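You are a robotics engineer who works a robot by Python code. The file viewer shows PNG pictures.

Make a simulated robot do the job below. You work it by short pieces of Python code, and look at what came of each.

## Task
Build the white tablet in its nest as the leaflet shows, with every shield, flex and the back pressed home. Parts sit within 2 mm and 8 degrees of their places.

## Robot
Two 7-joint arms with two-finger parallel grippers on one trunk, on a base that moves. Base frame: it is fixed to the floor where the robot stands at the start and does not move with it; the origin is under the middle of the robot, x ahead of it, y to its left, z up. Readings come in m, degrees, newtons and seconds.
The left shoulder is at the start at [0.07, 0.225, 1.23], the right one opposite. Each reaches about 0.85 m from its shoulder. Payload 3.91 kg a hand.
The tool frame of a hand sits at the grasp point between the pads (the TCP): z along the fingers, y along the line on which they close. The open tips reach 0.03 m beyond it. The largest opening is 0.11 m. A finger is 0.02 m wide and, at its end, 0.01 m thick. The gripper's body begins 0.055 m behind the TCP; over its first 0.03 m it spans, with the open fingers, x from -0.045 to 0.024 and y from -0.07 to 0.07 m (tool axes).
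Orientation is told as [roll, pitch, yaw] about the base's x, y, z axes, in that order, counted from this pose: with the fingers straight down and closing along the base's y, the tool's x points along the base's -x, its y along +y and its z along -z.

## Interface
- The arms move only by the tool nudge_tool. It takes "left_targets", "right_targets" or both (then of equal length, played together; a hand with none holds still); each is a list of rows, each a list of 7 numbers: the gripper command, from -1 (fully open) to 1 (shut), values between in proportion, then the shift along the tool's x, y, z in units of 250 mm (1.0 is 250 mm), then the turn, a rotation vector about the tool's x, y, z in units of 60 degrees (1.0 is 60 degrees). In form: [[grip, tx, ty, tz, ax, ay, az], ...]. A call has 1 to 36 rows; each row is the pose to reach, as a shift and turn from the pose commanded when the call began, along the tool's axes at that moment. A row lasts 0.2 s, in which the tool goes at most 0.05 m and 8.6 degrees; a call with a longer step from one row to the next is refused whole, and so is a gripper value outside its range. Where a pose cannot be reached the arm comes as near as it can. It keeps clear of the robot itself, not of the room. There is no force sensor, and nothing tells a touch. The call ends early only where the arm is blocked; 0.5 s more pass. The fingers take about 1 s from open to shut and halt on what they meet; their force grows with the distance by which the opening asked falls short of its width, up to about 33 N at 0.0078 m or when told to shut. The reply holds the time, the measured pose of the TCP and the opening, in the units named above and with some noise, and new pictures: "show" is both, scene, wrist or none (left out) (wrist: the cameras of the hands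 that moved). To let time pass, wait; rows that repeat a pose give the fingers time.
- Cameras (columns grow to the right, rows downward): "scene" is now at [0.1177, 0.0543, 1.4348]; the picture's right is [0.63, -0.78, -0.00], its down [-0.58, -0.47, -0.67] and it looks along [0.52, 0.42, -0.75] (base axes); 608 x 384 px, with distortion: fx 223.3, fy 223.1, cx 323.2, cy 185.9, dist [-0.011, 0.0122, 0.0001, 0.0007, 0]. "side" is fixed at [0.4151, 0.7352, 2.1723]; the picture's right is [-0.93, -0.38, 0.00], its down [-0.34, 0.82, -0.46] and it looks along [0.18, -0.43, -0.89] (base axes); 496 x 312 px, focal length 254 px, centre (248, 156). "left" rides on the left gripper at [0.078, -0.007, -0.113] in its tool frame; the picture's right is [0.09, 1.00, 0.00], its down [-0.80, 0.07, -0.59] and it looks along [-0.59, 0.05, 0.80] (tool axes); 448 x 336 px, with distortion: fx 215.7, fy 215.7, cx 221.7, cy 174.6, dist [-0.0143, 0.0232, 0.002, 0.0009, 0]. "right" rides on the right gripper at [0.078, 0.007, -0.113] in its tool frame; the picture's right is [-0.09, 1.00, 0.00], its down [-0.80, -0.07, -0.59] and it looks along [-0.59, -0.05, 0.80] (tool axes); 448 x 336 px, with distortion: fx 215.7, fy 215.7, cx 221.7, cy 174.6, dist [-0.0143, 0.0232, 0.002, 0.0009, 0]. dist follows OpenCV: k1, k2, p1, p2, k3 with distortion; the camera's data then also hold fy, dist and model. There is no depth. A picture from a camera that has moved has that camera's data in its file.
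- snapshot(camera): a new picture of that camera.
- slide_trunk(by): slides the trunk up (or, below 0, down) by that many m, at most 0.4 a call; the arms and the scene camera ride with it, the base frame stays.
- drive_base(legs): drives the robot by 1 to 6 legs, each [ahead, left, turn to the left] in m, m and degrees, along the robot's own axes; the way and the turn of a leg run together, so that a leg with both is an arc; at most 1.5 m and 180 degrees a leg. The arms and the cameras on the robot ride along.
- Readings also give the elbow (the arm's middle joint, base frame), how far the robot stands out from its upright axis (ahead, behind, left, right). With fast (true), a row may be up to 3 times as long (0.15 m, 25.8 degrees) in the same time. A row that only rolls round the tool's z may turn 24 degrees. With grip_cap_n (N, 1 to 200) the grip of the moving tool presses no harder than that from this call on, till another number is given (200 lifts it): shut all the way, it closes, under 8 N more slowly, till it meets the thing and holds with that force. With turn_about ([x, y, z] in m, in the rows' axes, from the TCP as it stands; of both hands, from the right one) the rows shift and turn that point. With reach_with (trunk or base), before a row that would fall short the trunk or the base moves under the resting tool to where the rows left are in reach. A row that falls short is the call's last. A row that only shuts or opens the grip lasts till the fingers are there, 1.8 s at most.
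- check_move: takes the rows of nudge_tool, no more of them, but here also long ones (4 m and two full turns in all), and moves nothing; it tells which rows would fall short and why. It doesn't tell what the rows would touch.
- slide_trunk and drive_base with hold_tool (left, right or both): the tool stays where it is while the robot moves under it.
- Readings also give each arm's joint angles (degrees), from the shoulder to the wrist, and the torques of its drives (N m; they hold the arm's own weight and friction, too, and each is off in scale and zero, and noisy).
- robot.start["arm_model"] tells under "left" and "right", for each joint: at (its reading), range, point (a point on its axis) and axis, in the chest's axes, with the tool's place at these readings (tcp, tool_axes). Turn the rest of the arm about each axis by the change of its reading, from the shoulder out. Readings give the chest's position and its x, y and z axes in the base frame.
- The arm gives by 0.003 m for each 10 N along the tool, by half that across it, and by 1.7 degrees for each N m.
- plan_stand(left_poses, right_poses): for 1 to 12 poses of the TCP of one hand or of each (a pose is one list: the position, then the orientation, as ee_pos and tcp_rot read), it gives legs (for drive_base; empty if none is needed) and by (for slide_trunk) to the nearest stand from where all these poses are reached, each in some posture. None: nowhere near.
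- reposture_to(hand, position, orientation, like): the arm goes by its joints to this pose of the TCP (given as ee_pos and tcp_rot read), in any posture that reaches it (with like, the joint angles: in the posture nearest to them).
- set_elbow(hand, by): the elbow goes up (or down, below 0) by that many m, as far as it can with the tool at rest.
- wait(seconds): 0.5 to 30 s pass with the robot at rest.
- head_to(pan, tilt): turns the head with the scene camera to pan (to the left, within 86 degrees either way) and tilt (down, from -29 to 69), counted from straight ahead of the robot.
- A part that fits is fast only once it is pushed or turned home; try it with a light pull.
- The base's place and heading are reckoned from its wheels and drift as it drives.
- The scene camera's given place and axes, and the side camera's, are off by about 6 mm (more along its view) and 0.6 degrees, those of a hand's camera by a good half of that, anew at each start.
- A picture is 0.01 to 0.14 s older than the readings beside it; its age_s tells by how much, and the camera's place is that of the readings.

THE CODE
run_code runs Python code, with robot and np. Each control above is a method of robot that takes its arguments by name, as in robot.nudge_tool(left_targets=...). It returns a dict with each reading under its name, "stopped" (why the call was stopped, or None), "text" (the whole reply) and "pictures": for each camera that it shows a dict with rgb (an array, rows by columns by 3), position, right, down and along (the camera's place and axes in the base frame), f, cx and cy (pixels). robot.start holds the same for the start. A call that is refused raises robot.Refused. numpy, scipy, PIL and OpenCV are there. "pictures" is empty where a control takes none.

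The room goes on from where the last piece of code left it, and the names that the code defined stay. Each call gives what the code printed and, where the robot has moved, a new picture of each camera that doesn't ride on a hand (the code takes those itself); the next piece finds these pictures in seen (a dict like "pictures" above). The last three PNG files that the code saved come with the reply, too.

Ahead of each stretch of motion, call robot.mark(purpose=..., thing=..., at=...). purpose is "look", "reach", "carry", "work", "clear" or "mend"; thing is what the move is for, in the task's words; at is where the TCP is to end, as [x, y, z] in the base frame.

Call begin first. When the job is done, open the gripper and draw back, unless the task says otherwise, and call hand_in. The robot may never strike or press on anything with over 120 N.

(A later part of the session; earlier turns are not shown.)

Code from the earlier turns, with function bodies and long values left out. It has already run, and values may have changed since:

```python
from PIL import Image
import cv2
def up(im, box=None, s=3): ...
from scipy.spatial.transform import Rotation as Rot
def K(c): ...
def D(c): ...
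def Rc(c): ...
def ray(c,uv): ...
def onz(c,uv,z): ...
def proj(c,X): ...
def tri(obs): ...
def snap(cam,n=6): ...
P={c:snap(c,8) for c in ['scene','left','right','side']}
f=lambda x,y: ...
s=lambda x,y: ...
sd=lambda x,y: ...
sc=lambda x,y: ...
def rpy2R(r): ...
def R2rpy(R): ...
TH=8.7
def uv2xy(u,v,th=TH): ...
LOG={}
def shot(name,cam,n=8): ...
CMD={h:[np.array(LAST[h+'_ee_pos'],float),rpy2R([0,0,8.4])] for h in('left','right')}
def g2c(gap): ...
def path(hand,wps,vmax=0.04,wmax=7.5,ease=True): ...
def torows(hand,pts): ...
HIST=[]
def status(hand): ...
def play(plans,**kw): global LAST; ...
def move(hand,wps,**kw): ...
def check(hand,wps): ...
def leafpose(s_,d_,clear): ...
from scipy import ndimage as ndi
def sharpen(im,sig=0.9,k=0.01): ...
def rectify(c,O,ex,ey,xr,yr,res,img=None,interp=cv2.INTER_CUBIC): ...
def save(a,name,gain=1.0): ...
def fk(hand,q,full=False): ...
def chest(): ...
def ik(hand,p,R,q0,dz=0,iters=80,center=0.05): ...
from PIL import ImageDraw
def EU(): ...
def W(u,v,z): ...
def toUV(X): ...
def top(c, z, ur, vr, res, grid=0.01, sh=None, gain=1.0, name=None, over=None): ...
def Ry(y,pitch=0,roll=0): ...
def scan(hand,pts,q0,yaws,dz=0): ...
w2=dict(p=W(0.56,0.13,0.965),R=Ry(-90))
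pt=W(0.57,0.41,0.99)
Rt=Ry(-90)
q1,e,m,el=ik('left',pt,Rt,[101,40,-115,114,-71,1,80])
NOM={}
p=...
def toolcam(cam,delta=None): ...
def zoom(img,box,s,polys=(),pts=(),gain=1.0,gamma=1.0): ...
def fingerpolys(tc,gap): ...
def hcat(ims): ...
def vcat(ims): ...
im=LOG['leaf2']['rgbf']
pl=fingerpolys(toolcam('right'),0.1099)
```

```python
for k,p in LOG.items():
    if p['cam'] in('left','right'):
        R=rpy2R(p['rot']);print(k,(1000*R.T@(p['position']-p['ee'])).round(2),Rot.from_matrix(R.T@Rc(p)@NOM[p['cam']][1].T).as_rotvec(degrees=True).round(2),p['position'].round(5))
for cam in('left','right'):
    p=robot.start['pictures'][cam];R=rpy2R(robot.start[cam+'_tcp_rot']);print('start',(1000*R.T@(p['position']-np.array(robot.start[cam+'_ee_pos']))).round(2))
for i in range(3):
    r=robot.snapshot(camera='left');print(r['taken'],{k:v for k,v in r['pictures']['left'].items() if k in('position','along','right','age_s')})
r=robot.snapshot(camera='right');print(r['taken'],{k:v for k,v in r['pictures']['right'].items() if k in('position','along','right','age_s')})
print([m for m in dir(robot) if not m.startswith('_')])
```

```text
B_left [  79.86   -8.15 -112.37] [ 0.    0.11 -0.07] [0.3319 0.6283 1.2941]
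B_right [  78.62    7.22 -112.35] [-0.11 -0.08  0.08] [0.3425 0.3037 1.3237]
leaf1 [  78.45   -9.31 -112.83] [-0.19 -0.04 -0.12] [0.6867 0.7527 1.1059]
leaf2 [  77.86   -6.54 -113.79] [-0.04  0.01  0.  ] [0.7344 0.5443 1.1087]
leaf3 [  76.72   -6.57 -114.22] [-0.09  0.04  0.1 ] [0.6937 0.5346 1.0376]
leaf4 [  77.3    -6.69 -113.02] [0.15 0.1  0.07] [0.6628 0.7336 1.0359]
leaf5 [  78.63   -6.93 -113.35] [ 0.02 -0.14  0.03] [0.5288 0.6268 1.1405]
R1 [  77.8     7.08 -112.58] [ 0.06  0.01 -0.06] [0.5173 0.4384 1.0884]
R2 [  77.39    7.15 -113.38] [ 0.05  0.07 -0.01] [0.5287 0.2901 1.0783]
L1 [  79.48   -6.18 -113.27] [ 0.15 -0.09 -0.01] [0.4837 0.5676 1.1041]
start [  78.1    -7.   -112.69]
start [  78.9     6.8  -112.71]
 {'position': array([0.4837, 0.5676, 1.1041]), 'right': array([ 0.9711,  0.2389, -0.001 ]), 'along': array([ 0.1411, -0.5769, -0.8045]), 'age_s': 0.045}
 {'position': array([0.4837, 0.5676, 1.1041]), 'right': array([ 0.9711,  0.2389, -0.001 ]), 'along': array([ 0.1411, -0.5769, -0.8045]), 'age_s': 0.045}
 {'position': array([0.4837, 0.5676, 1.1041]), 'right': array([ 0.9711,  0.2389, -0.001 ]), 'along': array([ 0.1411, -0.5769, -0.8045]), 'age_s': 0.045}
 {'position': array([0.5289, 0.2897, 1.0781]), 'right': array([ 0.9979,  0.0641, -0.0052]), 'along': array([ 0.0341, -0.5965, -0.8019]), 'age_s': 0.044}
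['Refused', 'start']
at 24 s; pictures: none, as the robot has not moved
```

```python
from scipy.optimize import least_squares
def orth(M): u,s_,vt=np.linalg.svd(M);return u@vt
NOM={'left':(np.array([.078,-.007,-.113]),NOM['left'][1]),'right':(np.array([.078,.007,-.113]),NOM['right'][1])}
for c in('left','right'):
    q=dict(P[c]);q['cam']=c;q['gap']=0.1099;LOG['A_'+c]=q
DEL={'left':np.zeros(6),'right':np.zeros(6)}
VADJ={}
BASEA=np.zeros(3)
def toolpose(name,adj=None,baseA=None):
    p=LOG[name];t,Rm=NOM[p['cam']];R=Rc(p)@Rm.T;T=p['position']-R@t
    if name.startswith('A_'):
        b=BASEA if baseA is None else baseA;Q=Rot.from_rotvec([0,0,b[2]]).as_matrix();c0=np.array([.5,.35,0]);T=Q@(T-c0)+c0+[b[0],b[1],0];R=Q@R
    a=VADJ.get(name,np.zeros(6)) if adj is None else adj
    return T+a[:3],Rot.from_rotvec(a[3:]).as_matrix()@R
def cam(name,delta=None,adj=None,baseA=None):
    p=LOG[name];T,R=toolpose(name,adj,baseA);d=DEL[p['cam']] if delta is None else delta
    t,Rm=NOM[p['cam']];Rw=R@Rot.from_rotvec(d[3:]).as_matrix()@Rm
    q=dict(p);q.update(position=T+R@(t+d[:3]),right=Rw[:,0],down=Rw[:,1],along=Rw[:,2],T=T,R=R,name=name);return q
def Wm(X):
    X=np.array(X,float);eu,ev=EU();return X[...,0:1]*eu+X[...,1:2]*ev+X[...,2:3]*np.array([0,0,1.])
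def handmask(camname,gap,grow=2):
    tc=toolcam(camname,DEL[camname]);m=np.zeros((336,448),np.uint8)
    for sg in(-1,1):
        for (z0,z1,th) in((0.012,0.030,0.0115),(-0.05,0.013,0.021)):
            pts=[[x,sg*(gap/2+y),z] for x in(-.0105,.0105) for y in(0,th) for z in(z0,z1)]
            cv2.fillConvexPoly(m,cv2.convexHull(np.round(proj(tc,pts)*16).astype(np.int32)),1,shift=4)
    poly={'left':[(20,190),(70,197),(380,214),(448,240),(448,336),(0,336),(0,225)],'right':[(50,203),(80,203),(385,186),(420,225),(448,240),(448,336),(0,336),(0,250)]}[camname]
    cv2.fillPoly(m,[np.array(poly,np.int32)],1)
    if grow: m=cv2.dilate(m,cv2.getStructuringElement(cv2.MORPH_ELLIPSE,(2*grow+1,2*grow+1)))
    m[:2]=1;m[:,:1]=1;m[:,-1:]=1
    return m
def patch(c,X,hu,hv,res=0.00025,img=None):
    eu,ev=EU();nu=int(round(hu/res));nv=int(round(hv/res))
    return rectify(c,Wm(X),ev,eu,(nv*res,-(nv+.5)*res),(nu*res,-(nu+.5)*res),res,img)
def valid(c,X,hu,hv):
    m=1-handmask(c['cam'],c['gap'])
    return patch(c,X,hu,hv,0.001,m.astype(np.float32)).min()>0.9
def pxsize(c,X):
    q=proj(c,Wm([X,np.array(X)+[.001,0,0],np.array(X)+[0,.001,0]]));return .001/np.linalg.norm(q[1]-q[0]),.001/np.linalg.norm(q[2]-q[0])
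SIG={'left':0.8,'right':0.5}
def match(cref,c,X,hu,hv,srch=0.006,res=0.00025):
    a=patch(cref,X,hu+.004,hv+.004,res);b=patch(c,X,hu+.004+srch,hv+.004+srch,res)
    sa=np.array(pxsize(cref,X))*SIG[cref['cam']]/res;sb=np.array(pxsize(c,X))*SIG[c['cam']]/res;sm=np.maximum(sa,sb)*1.1
    a=ndi.gaussian_filter(a,(*np.sqrt(sm**2-sa**2),0));b=ndi.gaussian_filter(b,(*np.sqrt(sm**2-sb**2),0))
    k=int(round(.004/res));a=a[k:-k,k:-k];b=b[k:-k,k:-k]
    r=cv2.matchTemplate(b,a,cv2.TM_CCOEFF_NORMED);i,j=np.unravel_index(r.argmax(),r.shape)
    if min(i,j)==0 or i==r.shape[0]-1 or j==r.shape[1]-1: return None,0
    di=.5*(r[i-1,j]-r[i+1,j])/(r[i-1,j]-2*r[i,j]+r[i+1,j]);dj=.5*(r[i,j-1]-r[i,j+1])/(r[i,j-1]-2*r[i,j]+r[i,j+1])
    return np.array([-(i+di-(r.shape[0]-1)/2)*res,-(j+dj-(r.shape[1]-1)/2)*res,0]),r[i,j]
# name: ref view, (u,v) mm as seen in ref at z=875, half sizes mm
F0={'chipB':('L1',572,429.5,13,15),'chipM':('L1',595,419.5,9,11),'chipS':('L1',598,435.5,7,7),'cardF':('L1',549.5,436,8,11),'cardN':('L1',533,437,9,11),
 'bc1':('L1',587,404.7,6,4),'bc2':('L1',565,406.3,8,4),'bc4':('L1',527.3,410,4,6),
 'dconn':('R1',530.5,329,6,8),'psens':('R1',529.5,342.7,6,6),'pjack':('L1',529.3,358.5,6,9),'pmot':('R1',529.5,232.5,7,8),
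 'divN':('R1',541,321,6,8),'divF':('R1',620,320.5,5,8),'pspkF':('R1',603,216,8,6),'pspkN':('R1',542,216,8,6),
 'sbc':('R2',559.5,150,8,5),'sbx':('R2',539.5,150.3,4.5,4.5),'spk':('R2',528.3,87.6,8,10),
 'rcam':('L1',592.6,492.7,6,6)}
FEAT={k:dict(ref=v[0],uv=proj(cam(v[0]),Wm([v[1]/1e3,v[2]/1e3,.875]))[0],X=np.array([v[1]/1e3,v[2]/1e3,.875]),h=(v[3]/1e3,v[4]/1e3)) for k,v in F0.items()}
def addfeat(k,ref,uv,z,hu,hv):
    FEAT[k]=dict(ref=ref,uv=np.array(uv,float),X=toUV(onz(cam(ref),[uv],z)[0]),h=(hu/1e3,hv/1e3))
addfeat('volt','L1',f(1275,375),.876,12,26);addfeat('bcon','L1',f(1326,282),.876,6,6)
addfeat('spk2','R1',f(1211,351),.868,8,8);addfeat('lens','R1',f(1216,497),.876,10,10)
addfeat('oendL','L1',f(877,470),.875,8,5)
VIEWS=['A_left','A_right','B_left','B_right','leaf5','R1','R2','L1']
def matchall(srch,views=None,feats=None):
    global OBS
    OBS=[o for o in globals().get('OBS',[]) if not((views is None or o[1] in views) and (feats is None or o[0] in feats))]
    cams={v:cam(v) for v in VIEWS}
    for k,F in FEAT.items():
        if feats is not None and k not in feats: continue
        cr=cams[F['ref']];X=toUV(onz(cr,[F['uv']],F['X'][2])[0])
        for v in (views or VIEWS):
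            if v==F['ref']: OBS.append((k,v,F['uv'],1.0));continue
            if k in SKIP.get(v,()): continue
            d,sc_=match(cr,cams[v],X,*F['h'],srch=srch*(2.5 if v.startswith('A_') and srch>.004 else 1))
            if d is None or sc_<0.8 or not valid(cams[v],X+d,*F['h']): continue
            OBS.append((k,v,proj(cams[v],Wm(X+d))[0],sc_))
SKIP={}
OBS=[]
matchall(0.007)
for k in FEAT:
    print(k,[(o[1],(1e3*(toUV(onz(cam(o[1]),[o[2]],FEAT[k]['X'][2])[0])-FEAT[k]['X']))[:2].round(1).tolist(),round(float(o[3]),2)) for o in OBS if o[0]==k and o[3]<1])
```

```text
chipB [('A_left', [-1.2, 2.8], 0.85), ('A_right', [-4.4, -0.1], 0.86), ('B_left', [-3.9, -2.2], 0.89), ('B_right', [-4.1, -1.3], 0.88)]
chipM [('A_left', [-1.4, 2.6], 0.96), ('A_right', [-4.8, 0.4], 0.92), ('B_left', [-4.4, -1.9], 0.97)]
chipS [('A_left', [-1.6, 2.6], 0.89), ('A_right', [-4.9, -0.1], 0.82), ('B_left', [-4.1, -2.2], 0.91)]
cardF [('B_left', [-3.3, -1.7], 0.89), ('B_right', [-3.7, -0.6], 0.9)]
cardN [('A_left', [0.4, 3.6], 0.85), ('B_left', [-2.9, -1.7], 0.89), ('B_right', [-2.8, -0.6], 0.89)]
bc1 []
bc2 []
bc4 []
dconn [('A_left', [-1.9, 0.3], 0.92), ('A_right', [-5.5, -2.8], 0.92), ('B_right', [-5.3, -3.4], 0.98), ('L1', [0.1, -0.5], 0.84)]
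psens [('A_left', [-0.9, 1.1], 0.93), ('A_right', [-4.7, -3.4], 0.92), ('B_left', [-4.5, -2.3], 0.97), ('B_right', [-4.9, -3.1], 0.92), ('L1', [-0.1, -0.4], 0.96)]
pjack [('A_left', [-0.6, 0.8], 0.94), ('A_right', [-4.5, -3.7], 0.82), ('B_left', [-4.0, -2.3], 0.96), ('B_right', [-4.4, -3.0], 0.92)]
pmot [('A_left', [-0.5, 0.1], 0.93), ('B_left', [-4.2, -2.7], 0.95), ('B_right', [-4.7, -3.2], 0.94)]
divN [('A_left', [-2.4, 0.4], 0.95), ('A_right', [-6.1, -2.7], 0.95), ('B_left', [-5.0, -2.2], 0.95), ('B_right', [-5.6, -3.7], 0.95), ('L1', [-0.4, -0.6], 0.94)]
divF [('A_left', [-0.7, 1.1], 0.92), ('B_left', [-4.4, -2.1], 0.88), ('B_right', [-4.9, -3.7], 0.94), ('L1', [1.0, -0.5], 0.87)]
pspkF [('A_left', [0.1, 0.2], 0.97), ('B_left', [-4.3, -2.9], 0.98), ('B_right', [-4.7, -4.5], 0.98)]
pspkN [('A_left', [-0.6, -0.5], 0.96), ('B_left', [-4.2, -3.2], 0.96), ('B_right', [-5.0, -4.2], 0.97)]
sbc [('B_right', [-3.0, -3.3], 0.81)]
sbx []
spk [('A_right', [1.6, 1.7], 0.95), ('B_right', [-2.1, -2.6], 0.98)]
rcam []
volt [('leaf5', [-4.3, -1.7], 0.84)]
bcon [('A_right', [-10.0, 1.2], 0.87), ('leaf5', [-5.4, -2.2], 0.85)]
spk2 [('B_right', [-3.7, -1.5], 0.99)]
lens []
oendL []
at 24 s; pictures: none, as the robot has not moved
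```

```python
def edgepts(img,c,A,B,n=12,rng_=4,pol=0,trim=0.15,smooth=0.5):
    """subpixel edge points along the projected segment A-B (camera frame coords of c). returns pts, strength"""
    g=img if img.ndim==3 else img[...,None]
    ts=np.linspace(trim,1-trim,n);X=np.array(A)[None]+ts[:,None]*(np.array(B)-np.array(A))[None]
    q=proj(c,X);d=proj(c,X+1e-3*(np.array(B)-np.array(A)))-q;d/=np.linalg.norm(d,axis=1,keepdims=True);nr=np.c_[-d[:,1],d[:,0]]
    s_=np.arange(-rng_-2,rng_+2.01,.125);out=[];st=[]
    for qi,ni,di in zip(q,nr,d):
        pr=0
        for a in(-.7,0,.7):
            xy=qi+a*di+s_[:,None]*ni
            pr=pr+np.stack([ndi.map_coordinates(g[...,k],[xy[:,1],xy[:,0]],order=1,mode='nearest') for k in range(g.shape[2])],1)/3
        gr=ndi.gaussian_filter1d(pr,smooth/.125,axis=0,order=1)*8
        m=np.linalg.norm(gr,axis=1) if pol==0 else np.maximum(0,pol*gr.mean(1))
        mm=m.copy();mm[:16]=0;mm[-16:]=0;i=mm.argmax();lo=i;hi=i
        while lo>0 and m[lo]>.5*m[i]:lo-=1
        while hi<len(m)-1 and m[hi]>.5*m[i]:hi+=1
        w=np.maximum(m[lo:hi+1]-.5*m[i],0);out.append(qi+ni*((s_[lo:hi+1]*w).sum()/max(w.sum(),1e-9)));st.append(m[i])
    return np.array(out),np.array(st)
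def fseg(kind,sg,gap,fp):
    w,e,zt,wn=fp;y=sg*(gap/2+e)
    return {'tip':([w,y,zt],[-w,y,zt]),'far':([-w,y,zt],[-w,y,-0.005]),'end':([wn,y,zt],[wn,y+sg*.004,zt])}[kind]
FP=np.array([0.01,0,0.03,0.01])
FOBS=[]
def addfinger(name,items,rng_=5):
    p=LOG[name];tc=toolcam(p['cam'],DEL[p['cam']])
    for kind,sg in items:
        A,B=fseg(kind,sg,p['gap'],FP);pts,st=edgepts(p['rgbf'],tc,A,B,8 if kind!='end' else 3,rng_)
        FOBS.append((p['cam'],kind,sg,p['gap'],pts,name))
addfinger('leaf3',[('tip',-1),('tip',1),('far',-1),('far',1),('end',-1),('end',1)])
addfinger('B_left',[('tip',1),('far',1),('end',1),('end',-1)])
addfinger('R2',[('tip',1),('far',1),('end',1)])
addfinger('B_right',[('tip',-1),('far',-1),('end',-1)])
def lineres(c,A,B,pts):
    n=np.cross(np.array(A)-c['position'],np.array(B)-c['position']);n/=np.linalg.norm(n);return ray(c,pts)@n*c['f']
def BA(verbose=True):
    global DEL,VADJ,BASEA,FP
    fk_=[k for k in FEAT if sum(o[0]==k for o in OBS)>=2];obs=[o for o in OBS if o[0] in fk_]
    x0=np.r_[DEL['left'],DEL['right'],BASEA,FP,np.concatenate([VADJ.get(v,np.zeros(6)) for v in VIEWS]),np.concatenate([FEAT[k]['X'] for k in fk_])]
    def unpack(x):
        return {'left':x[:6],'right':x[6:12]},x[12:15],x[15:19],{v:x[19+6*i:25+6*i] for i,v in enumerate(VIEWS)},{k:x[19+6*len(VIEWS)+3*i:22+6*len(VIEWS)+3*i] for i,k in enumerate(fk_)}
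    def res(x,split=False):
        d,b,fp,va,X=unpack(x);r=[];info={}
        for v in VIEWS:
            ob=[o for o in obs if o[1]==v]
            if ob:
                c=cam(v,d[LOG[v]['cam']],va[v],b);e=(proj(c,Wm([X[o[0]] for o in ob]))-np.array([o[2] for o in ob]));r.append(e.ravel()/0.2);info[v]=(len(ob),round(float(np.sqrt((e**2).mean())),2))
            r.append(va[v]/([.0004]*3+[.0012]*3))
        tcs={h:toolcam(h,d[h]) for h in d}
        for h,kind,sg,gap,pts,nm in FOBS:
            e=lineres(tcs[h],*fseg(kind,sg,gap,fp),pts);r.append(e/0.4);info[(nm,kind,sg)]=(round(float(e.mean()),2),round(float(e.std()),2))
        for h in d: r.append(d[h]/([.004]*3+[.006]*3))
        r.append(b/[.02,.02,.02]);r.append((fp-[.01,0,.03,.01])/[.0005,.0003,.0003,.0005])
        for grp in PLANES:
            z=np.array([X[k][2] for k in grp if k in X])
            if len(z)>1:r.append((z-z.mean())/0.0002)
        return info if split else np.concatenate(r)
    s_=least_squares(res,x0,loss='soft_l1',f_scale=1.5,x_scale=1e-3,diff_step=None)
    d,b,fp,va,X=unpack(s_.x);DEL={k:v.copy() for k,v in d.items()};BASEA=b.copy();FP=fp.copy();VADJ.update({k:v.copy() for k,v in va.items()})
    for k in X:FEAT[k]['X']=X[k].copy()
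    sd_=np.sqrt(np.diag(np.linalg.pinv(s_.jac.T@s_.jac)));ds,_,_,_,Xs=unpack(sd_)
    for h in DEL: print(h,(DEL[h][:3]*1e3).round(2),np.degrees(DEL[h][3:]).round(2),'sd',(ds[h][:3]*1e3).round(2),np.degrees(ds[h][3:]).round(2))
    print('FP',(FP*1e3).round(2),'baseA',BASEA.round(4))
    if verbose:
        print(res(s_.x,True))
        for v in VIEWS:print(v,(VADJ[v][:3]*1e3).round(2),np.degrees(VADJ[v][3:]).round(2))
        for k in X:print(k,(X[k]*1e3).round(1),'sdz',(Xs[k][2]*1e3).round(2),sum(o[0]==k for o in obs))
PLANES=[['psens','pjack','pmot','divN','divF','pspkF','pspkN'],['chipB','chipM','chipS']]
BA(False)
import inspect
src_thr=0.8
def matchall(srch,views=None,feats=None,thr=0.7):
    global OBS
    OBS=[o for o in OBS if not((views is None or o[1] in views) and (feats is None or o[0] in feats))]
    cams={v:cam(v) for v in VIEWS}
    for k,F in FEAT.items():
        if feats is not None and k not in feats: continue
        cr=cams[F['ref']];X=toUV(onz(cr,[F['uv']],F['X'][2])[0])
        for v in (views or VIEWS):
            if v==F['ref']: OBS.append((k,v,F['uv'],1.0));continue
            if k in SKIP.get(v,()) or not valid(cams[v],X,*F['h']): continue
            d,sc_=match(cr,cams[v],X,*F['h'],srch=srch)
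            if d is None or sc_<thr: continue
            OBS.append((k,v,proj(cams[v],Wm(X+d))[0],sc_))
matchall(0.003);BA()
```

```text
left [-0.29  0.3   3.49] [ 0.05 -0.4   0.06] sd [0.55 0.31 0.68] [0.08 0.12 0.08]
right [-2.61 -0.91  0.42] [-0.17 -0.12  0.03] sd [0.51 0.28 0.73] [0.08 0.1  0.08]
FP [ 9.62  0.29 29.91  9.49] baseA [-0.0025 -0.0032 -0.0084]
left [-0.79  0.48  4.06] [ 0.09 -0.37  0.09] sd [0.52 0.32 0.7 ] [0.08 0.11 0.08]
right [-3.13 -0.89  0.96] [-0.16 -0.07  0.03] sd [0.53 0.28 0.7 ] [0.08 0.1  0.08]
FP [ 9.71  0.07 29.95  9.35] baseA [-0.0023 -0.0031 -0.0079]
{'A_left': (13, 0.13), 'A_right': (8, 0.18), 'B_left': (14, 0.13), 'B_right': (16, 0.07), 'leaf5': (2, 0.01), 'R1': (8, 0.12), 'R2': (3, 0.03), 'L1': (14, 0.12), ('leaf3', 'tip', -1): (0.06, 0.06), ('leaf3', 'tip', 1): (0.01, 0.06), ('leaf3', 'far', -1): (-0.05, 0.29), ('leaf3', 'far', 1): (0.29, 0.84), ('leaf3', 'end', -1): (0.69, 0.48), ('leaf3', 'end', 1): (-0.52, 0.95), ('B_left', 'tip', 1): (0.02, 0.06), ('B_left', 'far', 1): (-0.08, 0.05), ('B_left', 'end', 1): (0.87, 1.0), ('B_left', 'end', -1): (-0.67, 0.79), ('R2', 'tip', 1): (0.08, 0.14), ('R2', 'far', 1): (-0.08, 0.05), ('R2', 'end', 1): (0.95, 1.57), ('B_right', 'tip', -1): (0.04, 0.14), ('B_right', 'far', -1): (-0.58, 1.59), ('B_right', 'end', -1): (0.1, 0.14)}
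A_left [-0.12 -0.06 -0.11] [ 0.01  0.03 -0.02]
A_right [0.12 0.06 0.13] [ 0.01 -0.03 -0.  ]
B_left [0.28 0.2  0.39] [-0.01 -0.05  0.03]
B_right [ 0.04 -0.16 -0.16] [-0.04 -0.01 -0.01]
leaf5 [-0.08 -0.03 -0.04] [-0.    0.01 -0.01]
R1 [ 0.04  0.46 -0.12] [ 0.03 -0.01  0.01]
R2 [ 0.05 -0.1  -0.02] [-0. -0. -0.]
L1 [-0.37 -0.31 -0.01] [-0.01  0.   -0.03]
chipB [571.5 427.7 874.3] sdz 1.05 4
chipM [594.1 417.8 874.3] sdz 1.05 4
chipS [597.2 433.5 874.3] sdz 1.06 4
cardF [549.3 434.7 875.7] sdz 1.09 4
cardN [533.3 435.7 875.9] sdz 1.06 4
bc2 [564.5 405.2 875.8] sdz 1.13 3
bc4 [527.5 409.  875.6] sdz 1.11 2
dconn [529.8 325.9 871.6] sdz 0.95 5
psens [529.  339.7 871.9] sdz 0.92 6
pjack [529.3 355.7 871.8] sdz 0.93 5
pmot [529.1 228.8 871.9] sdz 0.92 4
divN [540.1 317.8 871.7] sdz 0.92 6
divF [620.3 317.2 871.8] sdz 0.93 5
pspkF [603.1 211.5 871.8] sdz 0.93 4
pspkN [541.5 211.6 871.8] sdz 0.92 4
sbc [559.3 147.1 876.2] sdz 1.82 2
sbx [539.3 147.1 875.2] sdz 1.62 2
spk [528.6  86.1 877.3] sdz 1.13 3
volt [800.1 405.7 869.1] sdz 2.98 3
bcon [791.5 439.6 871.9] sdz 2.93 2
spk2 [757.  249.9 870.2] sdz 1.67 2
at 24 s; pictures: none, as the robot has not moved
```

```python
def rectc(u,v,th,lu,lv,z):
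    c_,s_=np.cos(np.radians(th)),np.sin(np.radians(th))
    return np.array([[u+c_*a-s_*b,v+s_*a+c_*b,z] for a,b in[(lu/2,lv/2),(lu/2,-lv/2),(-lu/2,-lv/2),(-lu/2,lv/2),(lu/2,lv/2)]])
SIDES={'far':0,'right':1,'near':2,'left':3}
def fitrect(views,x0,free=(0,1,2,3,4),sides=None,n=14,rng_=2.5,trim=0.12,iters=3,chan=None,quiet=False,pol=0):
    """x0=[u,v,th,lu,lv,z] in mm/deg; sides: dict view->list of sides"""
    x=np.array(x0,float);free=list(free);cams={v:cam(v) for v in views};masks={v:handmask(cams[v]['cam'],cams[v]['gap'],2) for v in views}
    C=lambda x:Wm(rectc(x[0]/1e3,x[1]/1e3,x[2],x[3]/1e3,x[4]/1e3,x[5]/1e3))
    for it in range(iters):
        data=[]
        for v in views:
            c=cams[v];img=c['rgbf'] if chan is None else chan(c['rgbf'])
            for sn in (sides.get(v,SIDES) if isinstance(sides,dict) else (sides or SIDES)):
                i=SIDES[sn];pts,st=edgepts(img,c,C(x)[i],C(x)[i+1],n,rng_ if it==0 else min(rng_,1.5),trim=trim,pol=pol)
                ij=np.round(pts).astype(int);ok=(ij[:,0]>1)&(ij[:,0]<446)&(ij[:,1]>2)&(ij[:,1]<334)
                ok[ok]&=masks[v][ij[ok,1],ij[ok,0]]==0;ok&=st>2
                if ok.sum()>0:data.append((v,sn,pts[ok]))
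        def res(y,split=False):
            z=x.copy();z[free]=y;Cc=C(z);r=[lineres(cams[v],Cc[SIDES[sn]],Cc[SIDES[sn]+1],pts) for v,sn,pts in data]
            return r if split else np.concatenate(r+[(y-np.array(x0,float)[free])*0.02])
        s_=least_squares(res,x[free],loss='cauchy',f_scale=0.3);x[free]=s_.x
    if not quiet: print(np.round(x,2),' '.join('%s.%s:%d %.2f/%.2f'%(v,sn[0],len(r),np.median(r),np.median(np.abs(r-np.median(r)))*1.5) for (v,sn,_),r in zip(data,res(s_.x,True))))
    return x
def RP(x): return rectc(x[0]/1e3,x[1]/1e3,x[2],x[3]/1e3,x[4]/1e3,x[5]/1e3)
cyan=lambda im:(im[...,1]+im[...,2])/2-im[...,0]
xb=fitrect(['L1'],[563.2,423,-3.8,84,42.5,874.3])
xb=fitrect(['L1'],xb,chan=cyan)
def tip(u,v,z): return W(u/1e3,v/1e3,z/1e3+0.03)
w=dict(p=tip(xb[0],xb[1],887),R=Ry(-90+xb[2]),g=g2c(0.096),v=0.025)
robot.mark(purpose='reach',thing='main board',at=list(tip(xb[0],xb[1],873)))
move('left',[w])
shot('L2','left',16)
def where(name):
    c=cam(name);X=toUV(c['T']+c['R']@[0,0,.03])*1e3;r=R2rpy(Rot.from_euler('z',-TH,degrees=True).as_matrix()@c['R'])
    cm=c.get('cmd');print(name,'tip uvz',X.round(2),'rpy',r.round(2),'gap',c['gap'],'cmd tip',(toUV(cm[0]+cm[1]@[0,0,.03])*1e3).round(2));return X,r
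where('L2')
up(LOG['L2']['rgb'],(80,0,380,230),4).save('l.png')
xb2=fitrect(['L2'],xb,chan=cyan)
```

```text
[561.44 421.87  -5.34  77.52  41.67 874.3 ] L1.f:13 -0.00/0.43 L1.r:14 0.10/0.54 L1.n:14 0.01/0.28 L1.l:14 0.01/0.46
[563.8  420.99  -4.93  75.92  42.08 874.3 ] L1.f:14 -0.06/0.21 L1.r:14 -0.00/0.26 L1.n:14 -0.04/0.29 L1.l:14 0.01/1.46
left t 25.8 ee [0.4954 0.5006 0.9179] [0.4, -0.1, -86.4] gap 0.0958 err mm [ 1.8 -0.8  0.9] deg [-0.07 -0.41 -0.17] q [110.4, 51.8, -124.9, 119.2, -67.6, 1.7, 59.2] elbow [0.3164, 0.7023, 1.2916] chest z 1.2318 stopped None
L2 tip uvz [563.96 420.55 887.55] rpy [ 2.600e-01 -9.000e-02 -9.509e+01] gap 0.0958 cmd tip [563.8  420.99 887.  ]
[562.96 420.86  -4.66  75.97  41.39 874.3 ] L2.f:12 0.00/0.18 L2.r:14 0.07/0.53 L2.n:14 0.00/0.24 L2.l:14 0.11/0.55
at 26 s; pictures: scene, side, l.png
```

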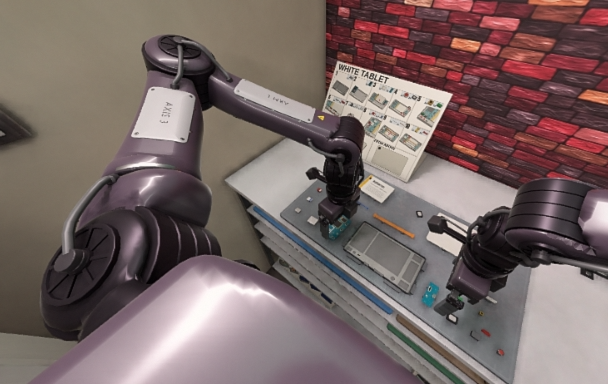

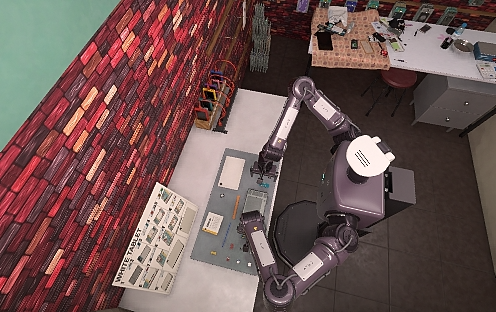

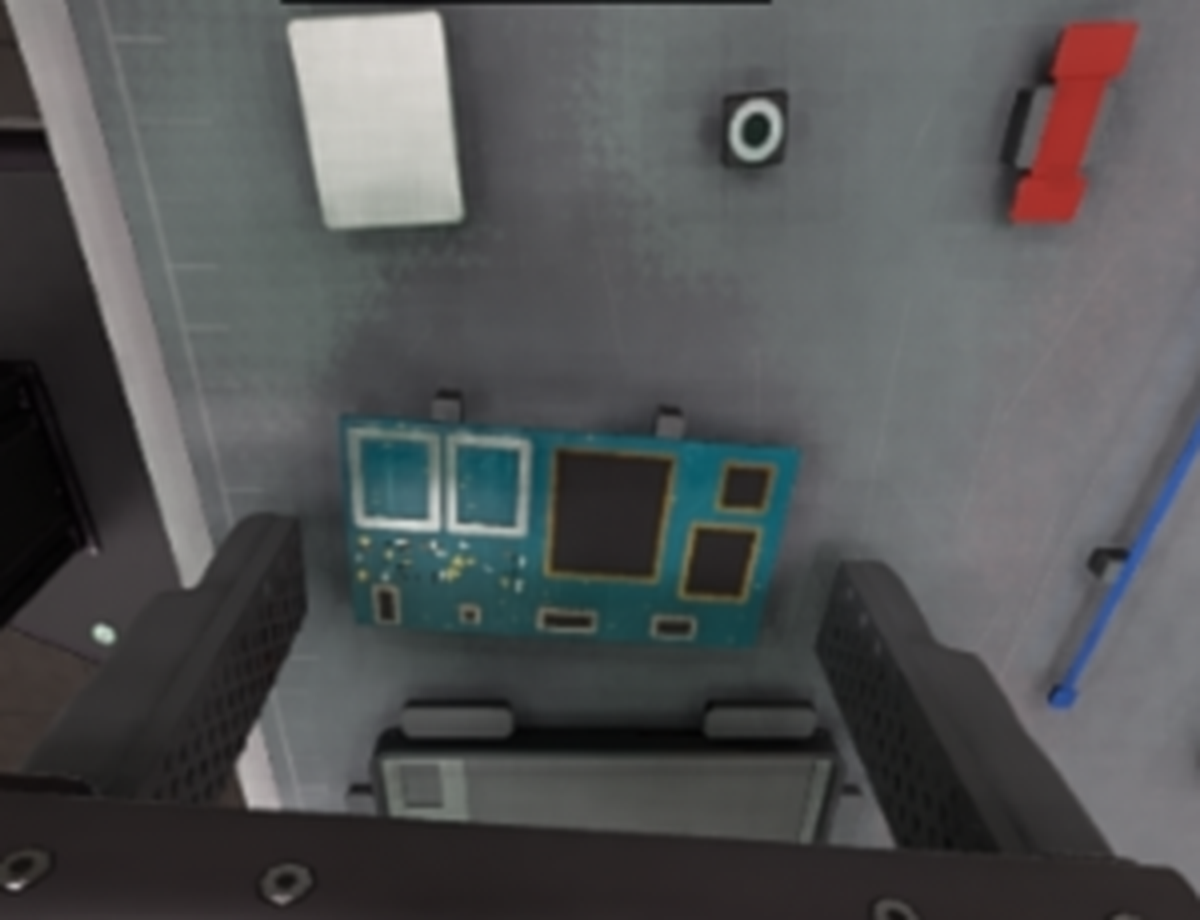

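```python
top(cam('L2'),0.8743,(0.505,0.625),(0.35,0.47),0.00015,0.01,name='l.png',over=[RP(xb2)]);
```

```text
at 26 s; pictures: l.png
```

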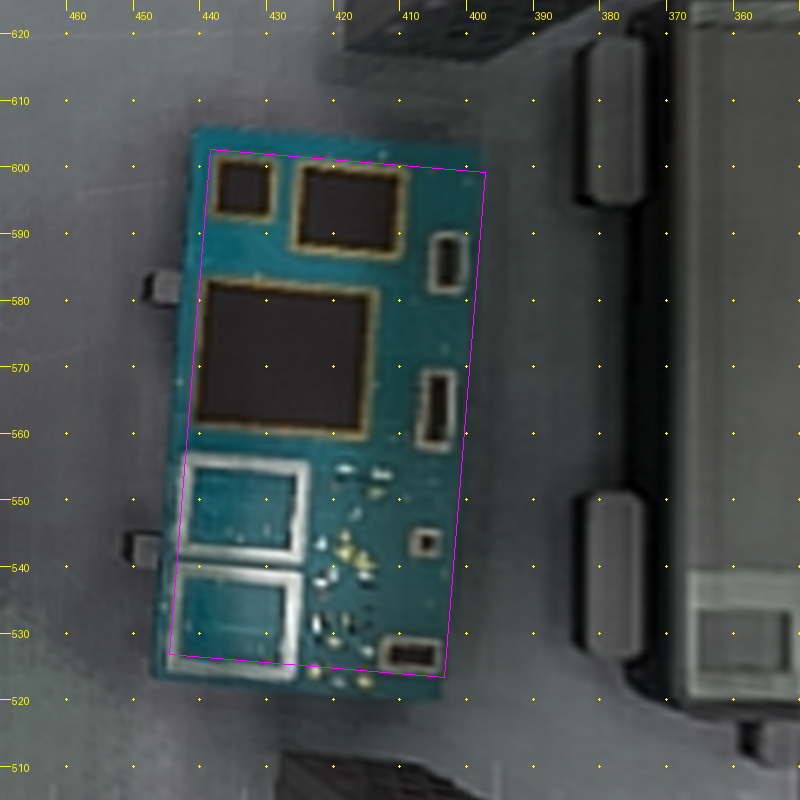

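```python
def fitrect(views,x0,free=(0,1,2,3,4),sides=None,n=16,rng_=1.5,trim=0.1,iters=3,chan=None,quiet=False,pol=0,spans=None):
    """x0=[u,v,th,lu,lv,z] mm/deg; pol=+1: inside brighter (in chan)"""
    x=np.array(x0,float);free=list(free);cams={v:cam(v) for v in views};masks={v:handmask(cams[v]['cam'],cams[v]['gap'],2) for v in views}
    C=lambda x:Wm(RP(x))
    for it in range(iters):
        data=[];Cx=C(x)
        for v in views:
            c=cams[v];img=c['rgbf'] if chan is None else chan(c['rgbf'])
            for sn in (sides.get(v,SIDES) if isinstance(sides,dict) else (sides or SIDES)):
                i=SIDES[sn];q=proj(c,[Cx[i],Cx[i+1],Cx[:4].mean(0)]);d=q[1]-q[0];sg=np.sign(np.array([-d[1],d[0]])@(q[2]-q[0]))
                pts,st=edgepts(img,c,Cx[i],Cx[i+1],n,rng_ if it==0 else min(rng_,1.0),trim=trim,pol=pol*sg)
                ij=np.round(pts).astype(int);ok=(ij[:,0]>1)&(ij[:,0]<446)&(ij[:,1]>2)&(ij[:,1]<334)
                ok[ok]&=masks[v][ij[ok,1],ij[ok,0]]==0;ok&=st>1.5
                if ok.sum()>0:data.append((v,sn,pts[ok]))
        def res(y,split=False):
            z=x.copy();z[free]=y;Cc=C(z);r=[lineres(cams[v],Cc[SIDES[sn]],Cc[SIDES[sn]+1],pts) for v,sn,pts in data]
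            return r if split else np.concatenate(r+[(y-np.array(x0,float)[free])*0.02])
        s_=least_squares(res,x[free],loss='cauchy',f_scale=0.3);x[free]=s_.x
    if not quiet: print(np.round(x,2).tolist(),' '.join('%s.%s:%d %.2f/%.2f'%(v,sn[0],len(r),np.median(r),np.median(np.abs(r-np.median(r)))*1.5) for (v,sn,_),r in zip(data,res(s_.x,True))))
    return x
np.set_printoptions(suppress=True,linewidth=200)
VIEWS.append('L2')
addfeat('shB','L1',f(572,40),.876,14,4) if False else None
for k in ['chipB','chipM','chipS','cardF','cardN','bc1','bc2','bc4','rcam']:
    F=FEAT[k]
matchall(0.003,views=['L2'])
addfinger('L2',[('tip',1),('tip',-1),('far',1),('far',-1)],2)
FOBS=[o for o in FOBS if o[1]!='end' and not(o[5]=='leaf3' and o[1]=='far' and o[2]==1) and not(o[5]=='B_right' and o[1]=='far')]
BA()
xb=fitrect(['L1'],[562.7,422,-4,83,43.3,FEAT['chipB']['X'][2]*1e3],chan=cyan,pol=1)
xb=fitrect(['L2'],xb,chan=cyan,pol=1)
```

```text
left [-0.89  0.53  3.57] [ 0.09 -0.36  0.13] sd [0.53 0.32 0.74] [0.08 0.11 0.09]
right [-3.26 -0.71  0.47] [-0.12 -0.05  0.05] sd [0.57 0.31 0.72] [0.09 0.1  0.1 ]
FP [ 9.92  0.25 29.97 10.  ] baseA [-0.0025 -0.0031 -0.0074]
{'A_left': (13, 0.13), 'A_right': (8, 0.18), 'B_left': (14, 0.14), 'B_right': (16, 0.07), 'leaf5': (2, 0.01), 'R1': (8, 0.13), 'R2': (3, 0.03), 'L1': (16, 0.11), 'L2': (9, 0.04), ('leaf3', 'tip', -1): (0.07, 0.06), ('leaf3', 'tip', 1): (-0.01, 0.06), ('leaf3', 'far', -1): (-0.13, 0.29), ('B_left', 'tip', 1): (0.01, 0.05), ('B_left', 'far', 1): (0.08, 0.05), ('R2', 'tip', 1): (0.04, 0.14), ('R2', 'far', 1): (-0.02, 0.05), ('B_right', 'tip', -1): (-0.0, 0.14), ('L2', 'tip', 1): (0.03, 0.09), ('L2', 'tip', -1): (0.03, 0.14), ('L2', 'far', 1): (-0.13, 0.09), ('L2', 'far', -1): (0.03, 0.08)}
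A_left [-0.13 -0.06 -0.13] [ 0.    0.03 -0.02]
A_right [0.12 0.06 0.17] [ 0.02 -0.03 -0.  ]
B_left [0.23 0.14 0.33] [-0.02 -0.04  0.05]
B_right [-0.01 -0.17 -0.2 ] [-0.04  0.01 -0.  ]
leaf5 [-0.04 -0.09  0.  ] [-0.01  0.   -0.01]
R1 [-0.13  0.34 -0.15] [ 0.02 -0.    0.01]
R2 [ 0.01 -0.13 -0.  ] [-0. -0. -0.]
L1 [-0.48 -0.43 -0.17] [-0.02  0.01 -0.  ]
L2 [0.39 0.35 0.18] [ 0.01 -0.01 -0.01]
chipB [571.3 427.6 874.6] sdz 0.97 5
chipM [593.9 417.6 874.6] sdz 0.97 5
chipS [596.9 433.4 874.6] sdz 0.98 5
cardF [549.2 434.5 876.1] sdz 0.99 5
cardN [533.1 435.5 876.2] sdz 0.96 5
bc1 [586.  403.4 875.7] sdz 1.52 2
bc2 [564.4 405.  875.9] sdz 1.0 4
bc4 [527.4 408.8 876. ] sdz 0.99 3
dconn [529.6 325.7 872. ] sdz 0.9 5
psens [528.8 339.6 872.2] sdz 0.86 6
pjack [529.1 355.6 872.1] sdz 0.87 5
pmot [528.8 228.6 872.2] sdz 0.87 4
divN [539.9 317.6 872.1] sdz 0.87 6
divF [620.1 317.  872.1] sdz 0.88 5
pspkF [602.9 211.3 872.2] sdz 0.88 4
pspkN [541.3 211.5 872.1] sdz 0.87 4
sbc [559.2 146.9 876.2] sdz 1.86 2
sbx [539.3 146.9 875.3] sdz 1.66 2
spk [528.5  85.9 877.6] sdz 1.16 3
rcam [591.3 489.8 878.2] sdz 2.8 2
volt [800.2 405.3 869. ] sdz 3.11 3
bcon [791.7 439.3 871.8] sdz 3.07 2
spk2 [756.8 249.6 870.5] sdz 1.66 2
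[563.1, 422.33, -4.81, 84.76, 45.03, 874.58] L1.f:16 -0.01/0.15 L1.r:16 0.01/0.33 L1.n:16 -0.00/0.30 L1.l:16 -0.01/0.10
[563.07, 422.29, -4.76, 84.12, 44.51, 874.58] L2.f:16 -0.03/0.12 L2.r:15 -0.04/0.50 L2.n:16 0.02/0.21 L2.l:16 -0.00/0.19
at 26 s; pictures: none, as the robot has not moved
```

```python
def Rtab(yaw,roll=0,pitch=0):
    # roll about u, pitch about v (table axes), applied after the yaw
    return Rot.from_euler('z',TH,degrees=True).as_matrix()@Rot.from_euler('xy',[roll,pitch],degrees=True).as_matrix()@rpy2R([0,0,yaw])
def rel(name,uvz,R=None,**kw):
    """waypoint that brings the fingertip centre (as measured in shot name) to uvz (mm) and orientation R"""
    c=cam(name);pc,Rcm=c['cmd']
    Rn=Rcm if R is None else (R@c['R'].T)@Rcm
    tipm=c['T']+c['R']@[0,0,.03];tipc=pc+Rcm@[0,0,.03]
    t=tipc+(Wm(np.array(uvz,float)/1e3)-tipm)
    return dict(p=t-Rn@[0,0,.03],R=Rn,**kw)
move('left',[rel('L2',[563.07,422.3,872.6],Rtab(-90-4.7),g=g2c(0.090),v=0.008)])
shot('L3','left',16);where('L3')
up(LOG['L3']['rgb'],(110,60,350,200),5).save('l.png')
VIEWS.append('L3');matchall(0.003,views=['L3']);addfinger('L3',[('tip',1),('tip',-1),('far',1),('far',-1)],2);BA(False);where('L3')
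print([(k,(FEAT[k]['X']*1e3).round(1).tolist()) for k in['chipB','psens']])
xb=fitrect(['L3'],xb,chan=cyan,pol=1)
```

```text
left t 26.8 ee [0.4921 0.5038 0.9021] [-0.3, 0.3, -85.8] gap 0.09 err mm [-0.1  1.2  0.2] deg [0.22 0.05 0.03] q [108.2, 51.3, -125.6, 118.0, -66.4, 0.3, 59.0] elbow [0.318, 0.702, 1.2814] chest z 1.2318 stopped None
L3 tip uvz [561.58 422.96 872.29] rpy [ -0.31   0.28 -94.59] gap 0.09 cmd tip [562.46 422.44 871.87]
left [-0.95  0.69  3.99] [ 0.08 -0.37  0.21] sd [0.51 0.31 0.67] [0.08 0.1  0.09]
right [-3.26 -0.75  0.95] [-0.15 -0.04  0.09] sd [0.56 0.3  0.66] [0.09 0.1  0.1 ]
FP [ 9.67  0.06 29.98 10.  ] baseA [-0.0028 -0.0031 -0.0071]
L3 tip uvz [562.06 423.07 872.21] rpy [ -0.31   0.28 -94.59] gap 0.09 cmd tip [562.46 422.44 871.87]
[('chipB', [571.2, 427.5, 874.4]), ('psens', [528.6, 339.6, 871.9])]
[562.99, 422.39, -4.97, 83.94, 44.46, 874.58] L3.f:6 -0.05/0.10 L3.r:15 -0.04/0.49 L3.n:16 -0.00/0.17 L3.l:16 -0.01/0.15
at 27 s; pictures: scene, side, l.png
```

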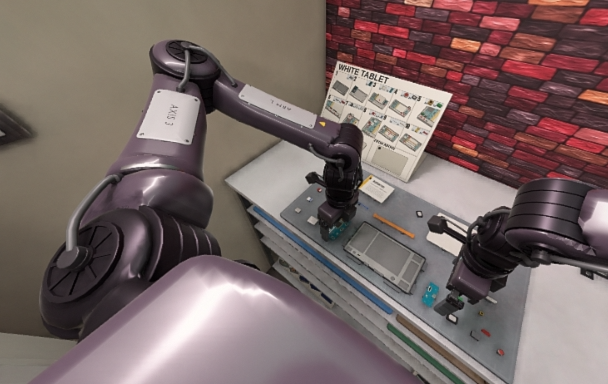

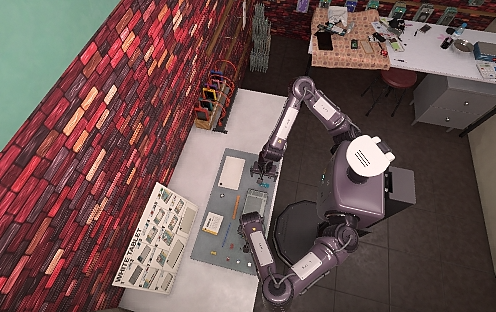

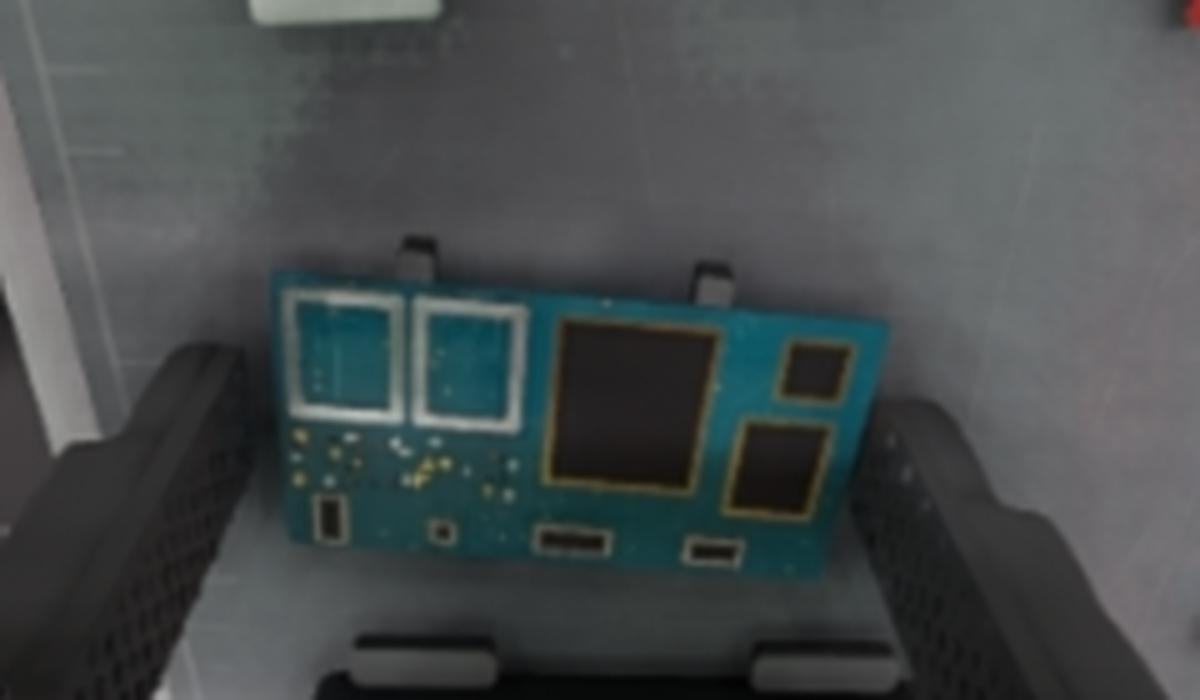

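```python
move('left',[dict(g=1.0)],grip_cap_n=9)
shot('L4','left',16);where('L4')
up(LOG['L4']['rgb'],(110,60,350,200),5).save('l.png')
xb=fitrect(['L4'],xb,chan=cyan,pol=1)
```

```text
left t 27.8 ee [0.4919 0.5035 0.9024] [-0.6, 0.0, -85.8] gap 0.0834 err mm [-0.3  0.9  0.5] deg [-0.11  0.33  0.03] q [108.2, 51.4, -125.5, 117.9, -66.4, 0.6, 58.9] elbow [0.318, 0.702, 1.2814] chest z 1.2318 stopped None
L4 tip uvz [560.63 422.26 871.41] rpy [ -0.5   -0.05 -94.54] gap 0.0834 cmd tip [562.46 422.44 871.87]
[562.57, 421.99, -5.01, 79.0, 44.09, 874.58] L4.f:4 0.01/0.13 L4.r:16 0.01/0.47 L4.n:12 0.04/0.18 L4.l:16 0.00/0.08
at 28 s; pictures: scene, side, l.png
```

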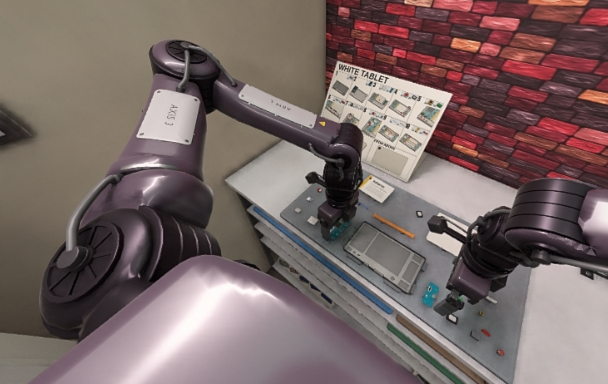

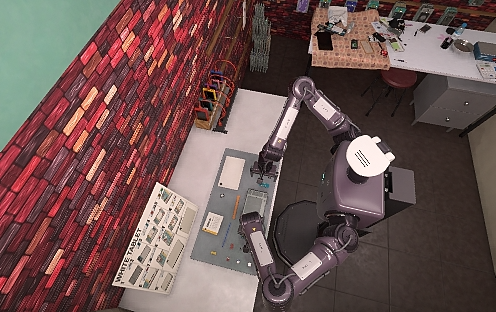

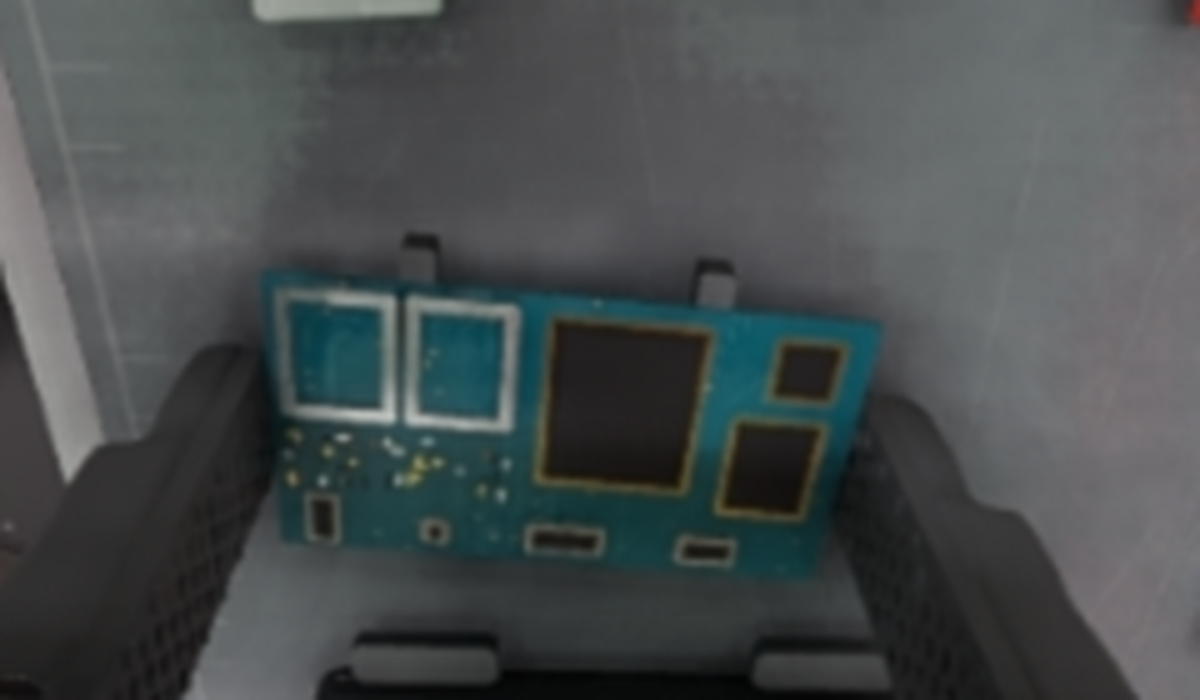

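```python
lum=lambda im:im@np.array([.3,.59,.11],np.float32)
ZD=872.0
PK0={'M':[581.5,342,0,84,45,ZD],'B':[580.8,268,0,80,95,ZD],'SF':[613.7,200.8,0,16.5,22.5,ZD],'S':[572.2,200.8,0,56,22.5,ZD],'SN':[530.8,201,0,16.5,22.5,ZD],'J':[529.1,355.6,0,9.5,14.5,ZD],'X':[528.8,339.6,0,7.5,7.5,ZD]}
PK={}
for k,x in PK0.items():
    print(k)
    for v in (['R1','L1'] if k in'MBJX' else ['R1','R2'])+['B_right','B_left']:
        PK[k,v]=fitrect([v],x,chan=lum,pol=-1,rng_=1.5,n=24 if k in 'MB' else 10,trim=.15)
hcat([zoom(LOG['R2']['rgbf'],(150,0,215,70),10),zoom(LOG['R2']['rgbf'],(250,0,320,70),10)]).save('r.png')
hcat([zoom(LOG['R1']['rgbf'],(150,60,215,190),7),zoom(LOG['R1']['rgbf'],(240,110,300,190),11)]).save('r2.png')
```

```text
M
[581.57, 341.54, -0.5, 84.5, 45.23, 872.0] R1.f:22 0.01/0.19 R1.r:24 -0.01/0.15 R1.n:24 0.00/0.15
[581.18, 341.59, -0.72, 84.53, 44.07, 872.0] L1.f:24 -0.02/0.05 L1.r:24 0.02/0.15 L1.n:24 0.03/0.17 L1.l:24 0.01/0.12
[580.56, 341.33, -0.84, 83.16, 43.99, 872.0] B_right.f:23 0.04/0.23 B_right.r:24 -0.01/0.07 B_right.n:24 0.02/0.09 B_right.l:24 0.01/0.12
[580.43, 341.29, -0.35, 83.39, 43.39, 872.0] B_left.f:17 -0.01/0.21 B_left.r:24 0.01/0.05 B_left.n:24 -0.02/0.10 B_left.l:24 0.01/0.14
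B
[580.65, 267.74, -0.73, 80.3, 96.11, 872.0] R1.f:24 0.02/0.24 R1.r:24 -0.00/0.14 R1.n:24 0.01/0.15 R1.l:24 -0.02/0.11
[580.37, 268.43, -0.68, 80.24, 95.21, 872.0] L1.f:13 0.01/0.08 L1.n:14 0.02/0.22 L1.l:24 -0.02/0.10
[580.21, 267.3, -0.61, 80.11, 96.09, 872.0] B_right.f:24 -0.01/0.20 B_right.r:24 -0.01/0.07 B_right.n:24 -0.01/0.12 B_right.l:24 0.01/0.08
[580.15, 267.5, -0.42, 80.1, 96.15, 872.0] B_left.f:24 0.01/0.14 B_left.r:24 0.01/0.05 B_left.n:24 -0.01/0.05 B_left.l:24 -0.01/0.03
SF
[613.88, 200.09, -1.58, 16.89, 22.57, 872.0] R1.f:10 -0.01/0.22 R1.r:10 0.03/0.11 R1.n:10 -0.02/0.10 R1.l:10 -0.00/0.04
[614.3, 199.52, -0.72, 16.79, 23.13, 872.0] R2.f:8 -0.03/0.05 R2.r:10 -0.01/0.11 R2.n:9 0.01/0.05
[613.1, 199.5, 0.2, 15.62, 22.48, 872.0] B_right.f:5 0.07/0.18 B_right.r:10 0.01/0.08 B_right.n:10 0.00/0.14 B_right.l:10 0.01/0.08
[613.33, 199.75, -0.26, 15.82, 22.7, 872.0] B_left.f:7 0.00/0.15 B_left.r:10 0.00/0.02 B_left.n:10 -0.02/0.04 B_left.l:10 0.00/0.04
S
[571.92, 200.48, -0.91, 56.23, 22.97, 872.0] R1.f:10 -0.00/0.06 R1.r:10 0.00/0.09 R1.n:10 -0.01/0.13 R1.l:10 0.01/0.11
[572.53, 199.61, -0.51, 56.36, 22.53, 872.0] R2.f:10 0.01/0.16 R2.r:10 -0.01/0.10 R2.n:10 0.00/0.11 R2.l:3 -0.00/0.06
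[571.79, 199.83, -0.31, 56.6, 22.3, 872.0] B_right.f:10 -0.03/0.08 B_right.r:10 -0.01/0.13 B_right.n:10 0.01/0.08 B_right.l:10 -0.00/0.10
[572.12, 200.3, -0.48, 56.62, 22.7, 872.0] B_left.f:10 0.00/0.16 B_left.r:10 0.01/0.04 B_left.n:10 0.01/0.05 B_left.l:10 -0.00/0.06
SN
[530.2, 200.87, 0.1, 16.72, 22.51, 872.0] R1.f:10 -0.00/0.14 R1.r:10 0.02/0.17 R1.n:10 0.01/0.11 R1.l:10 -0.01/0.11
[530.78, 200.04, -0.32, 16.78, 22.52, 872.0] R2.f:10 -0.00/0.08 R2.r:10 0.00/0.07 R2.n:10 0.01/0.11 R2.l:10 0.01/0.09
[530.46, 200.43, 1.15, 16.58, 22.52, 872.0] B_right.f:10 -0.00/0.09 B_right.r:10 0.01/0.01 B_right.n:10 0.00/0.07 B_right.l:10 0.00/0.05
[530.35, 200.63, -0.96, 15.96, 22.84, 872.0] B_left.f:10 0.00/0.08 B_left.r:1 -0.00/0.00 B_left.n:8 -0.00/0.04 B_left.l:10 -0.00/0.01
J
[528.94, 355.67, -0.42, 9.9, 14.53, 872.0] R1.f:10 0.01/0.07 R1.r:10 -0.01/0.05 R1.n:10 0.02/0.08 R1.l:10 -0.01/0.05
[528.31, 356.15, -0.49, 9.77, 14.6, 872.0] L1.f:10 0.00/0.02 L1.r:10 0.01/0.10 L1.n:10 -0.01/0.02 L1.l:10 -0.02/0.05
[528.79, 355.8, -0.71, 9.31, 15.19, 872.0] B_right.f:10 0.00/0.05 B_right.r:10 -0.01/0.04 B_right.n:10 -0.01/0.01 B_right.l:10 -0.00/0.01
[528.67, 355.87, 1.96, 9.6, 14.24, 872.0] B_left.f:10 0.00/0.04 B_left.r:10 -0.00/0.05 B_left.n:10 -0.01/0.03 B_left.l:10 -0.00/0.03
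X
[528.74, 339.69, -0.36, 7.77, 7.76, 872.0] R1.f:10 -0.01/0.04 R1.r:10 -0.04/0.13 R1.n:10 -0.01/0.09 R1.l:10 -0.01/0.11
[528.34, 340.07, -0.58, 7.28, 7.99, 872.0] L1.f:10 -0.01/0.04 L1.r:10 -0.01/0.10 L1.n:10 0.00/0.02 L1.l:10 -0.00/0.03
[528.42, 339.72, 1.13, 7.76, 8.51, 872.0] B_right.f:10 -0.03/0.08 B_right.r:10 -0.00/0.00 B_right.n:10 0.00/0.03 B_right.l:10 -0.00/0.09
[528.42, 339.28, 1.31, 7.03, 9.33, 872.0] B_left.f:10 -0.01/0.01 B_left.r:10 -0.03/0.19 B_left.n:10 -0.00/0.13 B_left.l:10 0.02/0.07
at 28 s; pictures: r.png, r2.png
```

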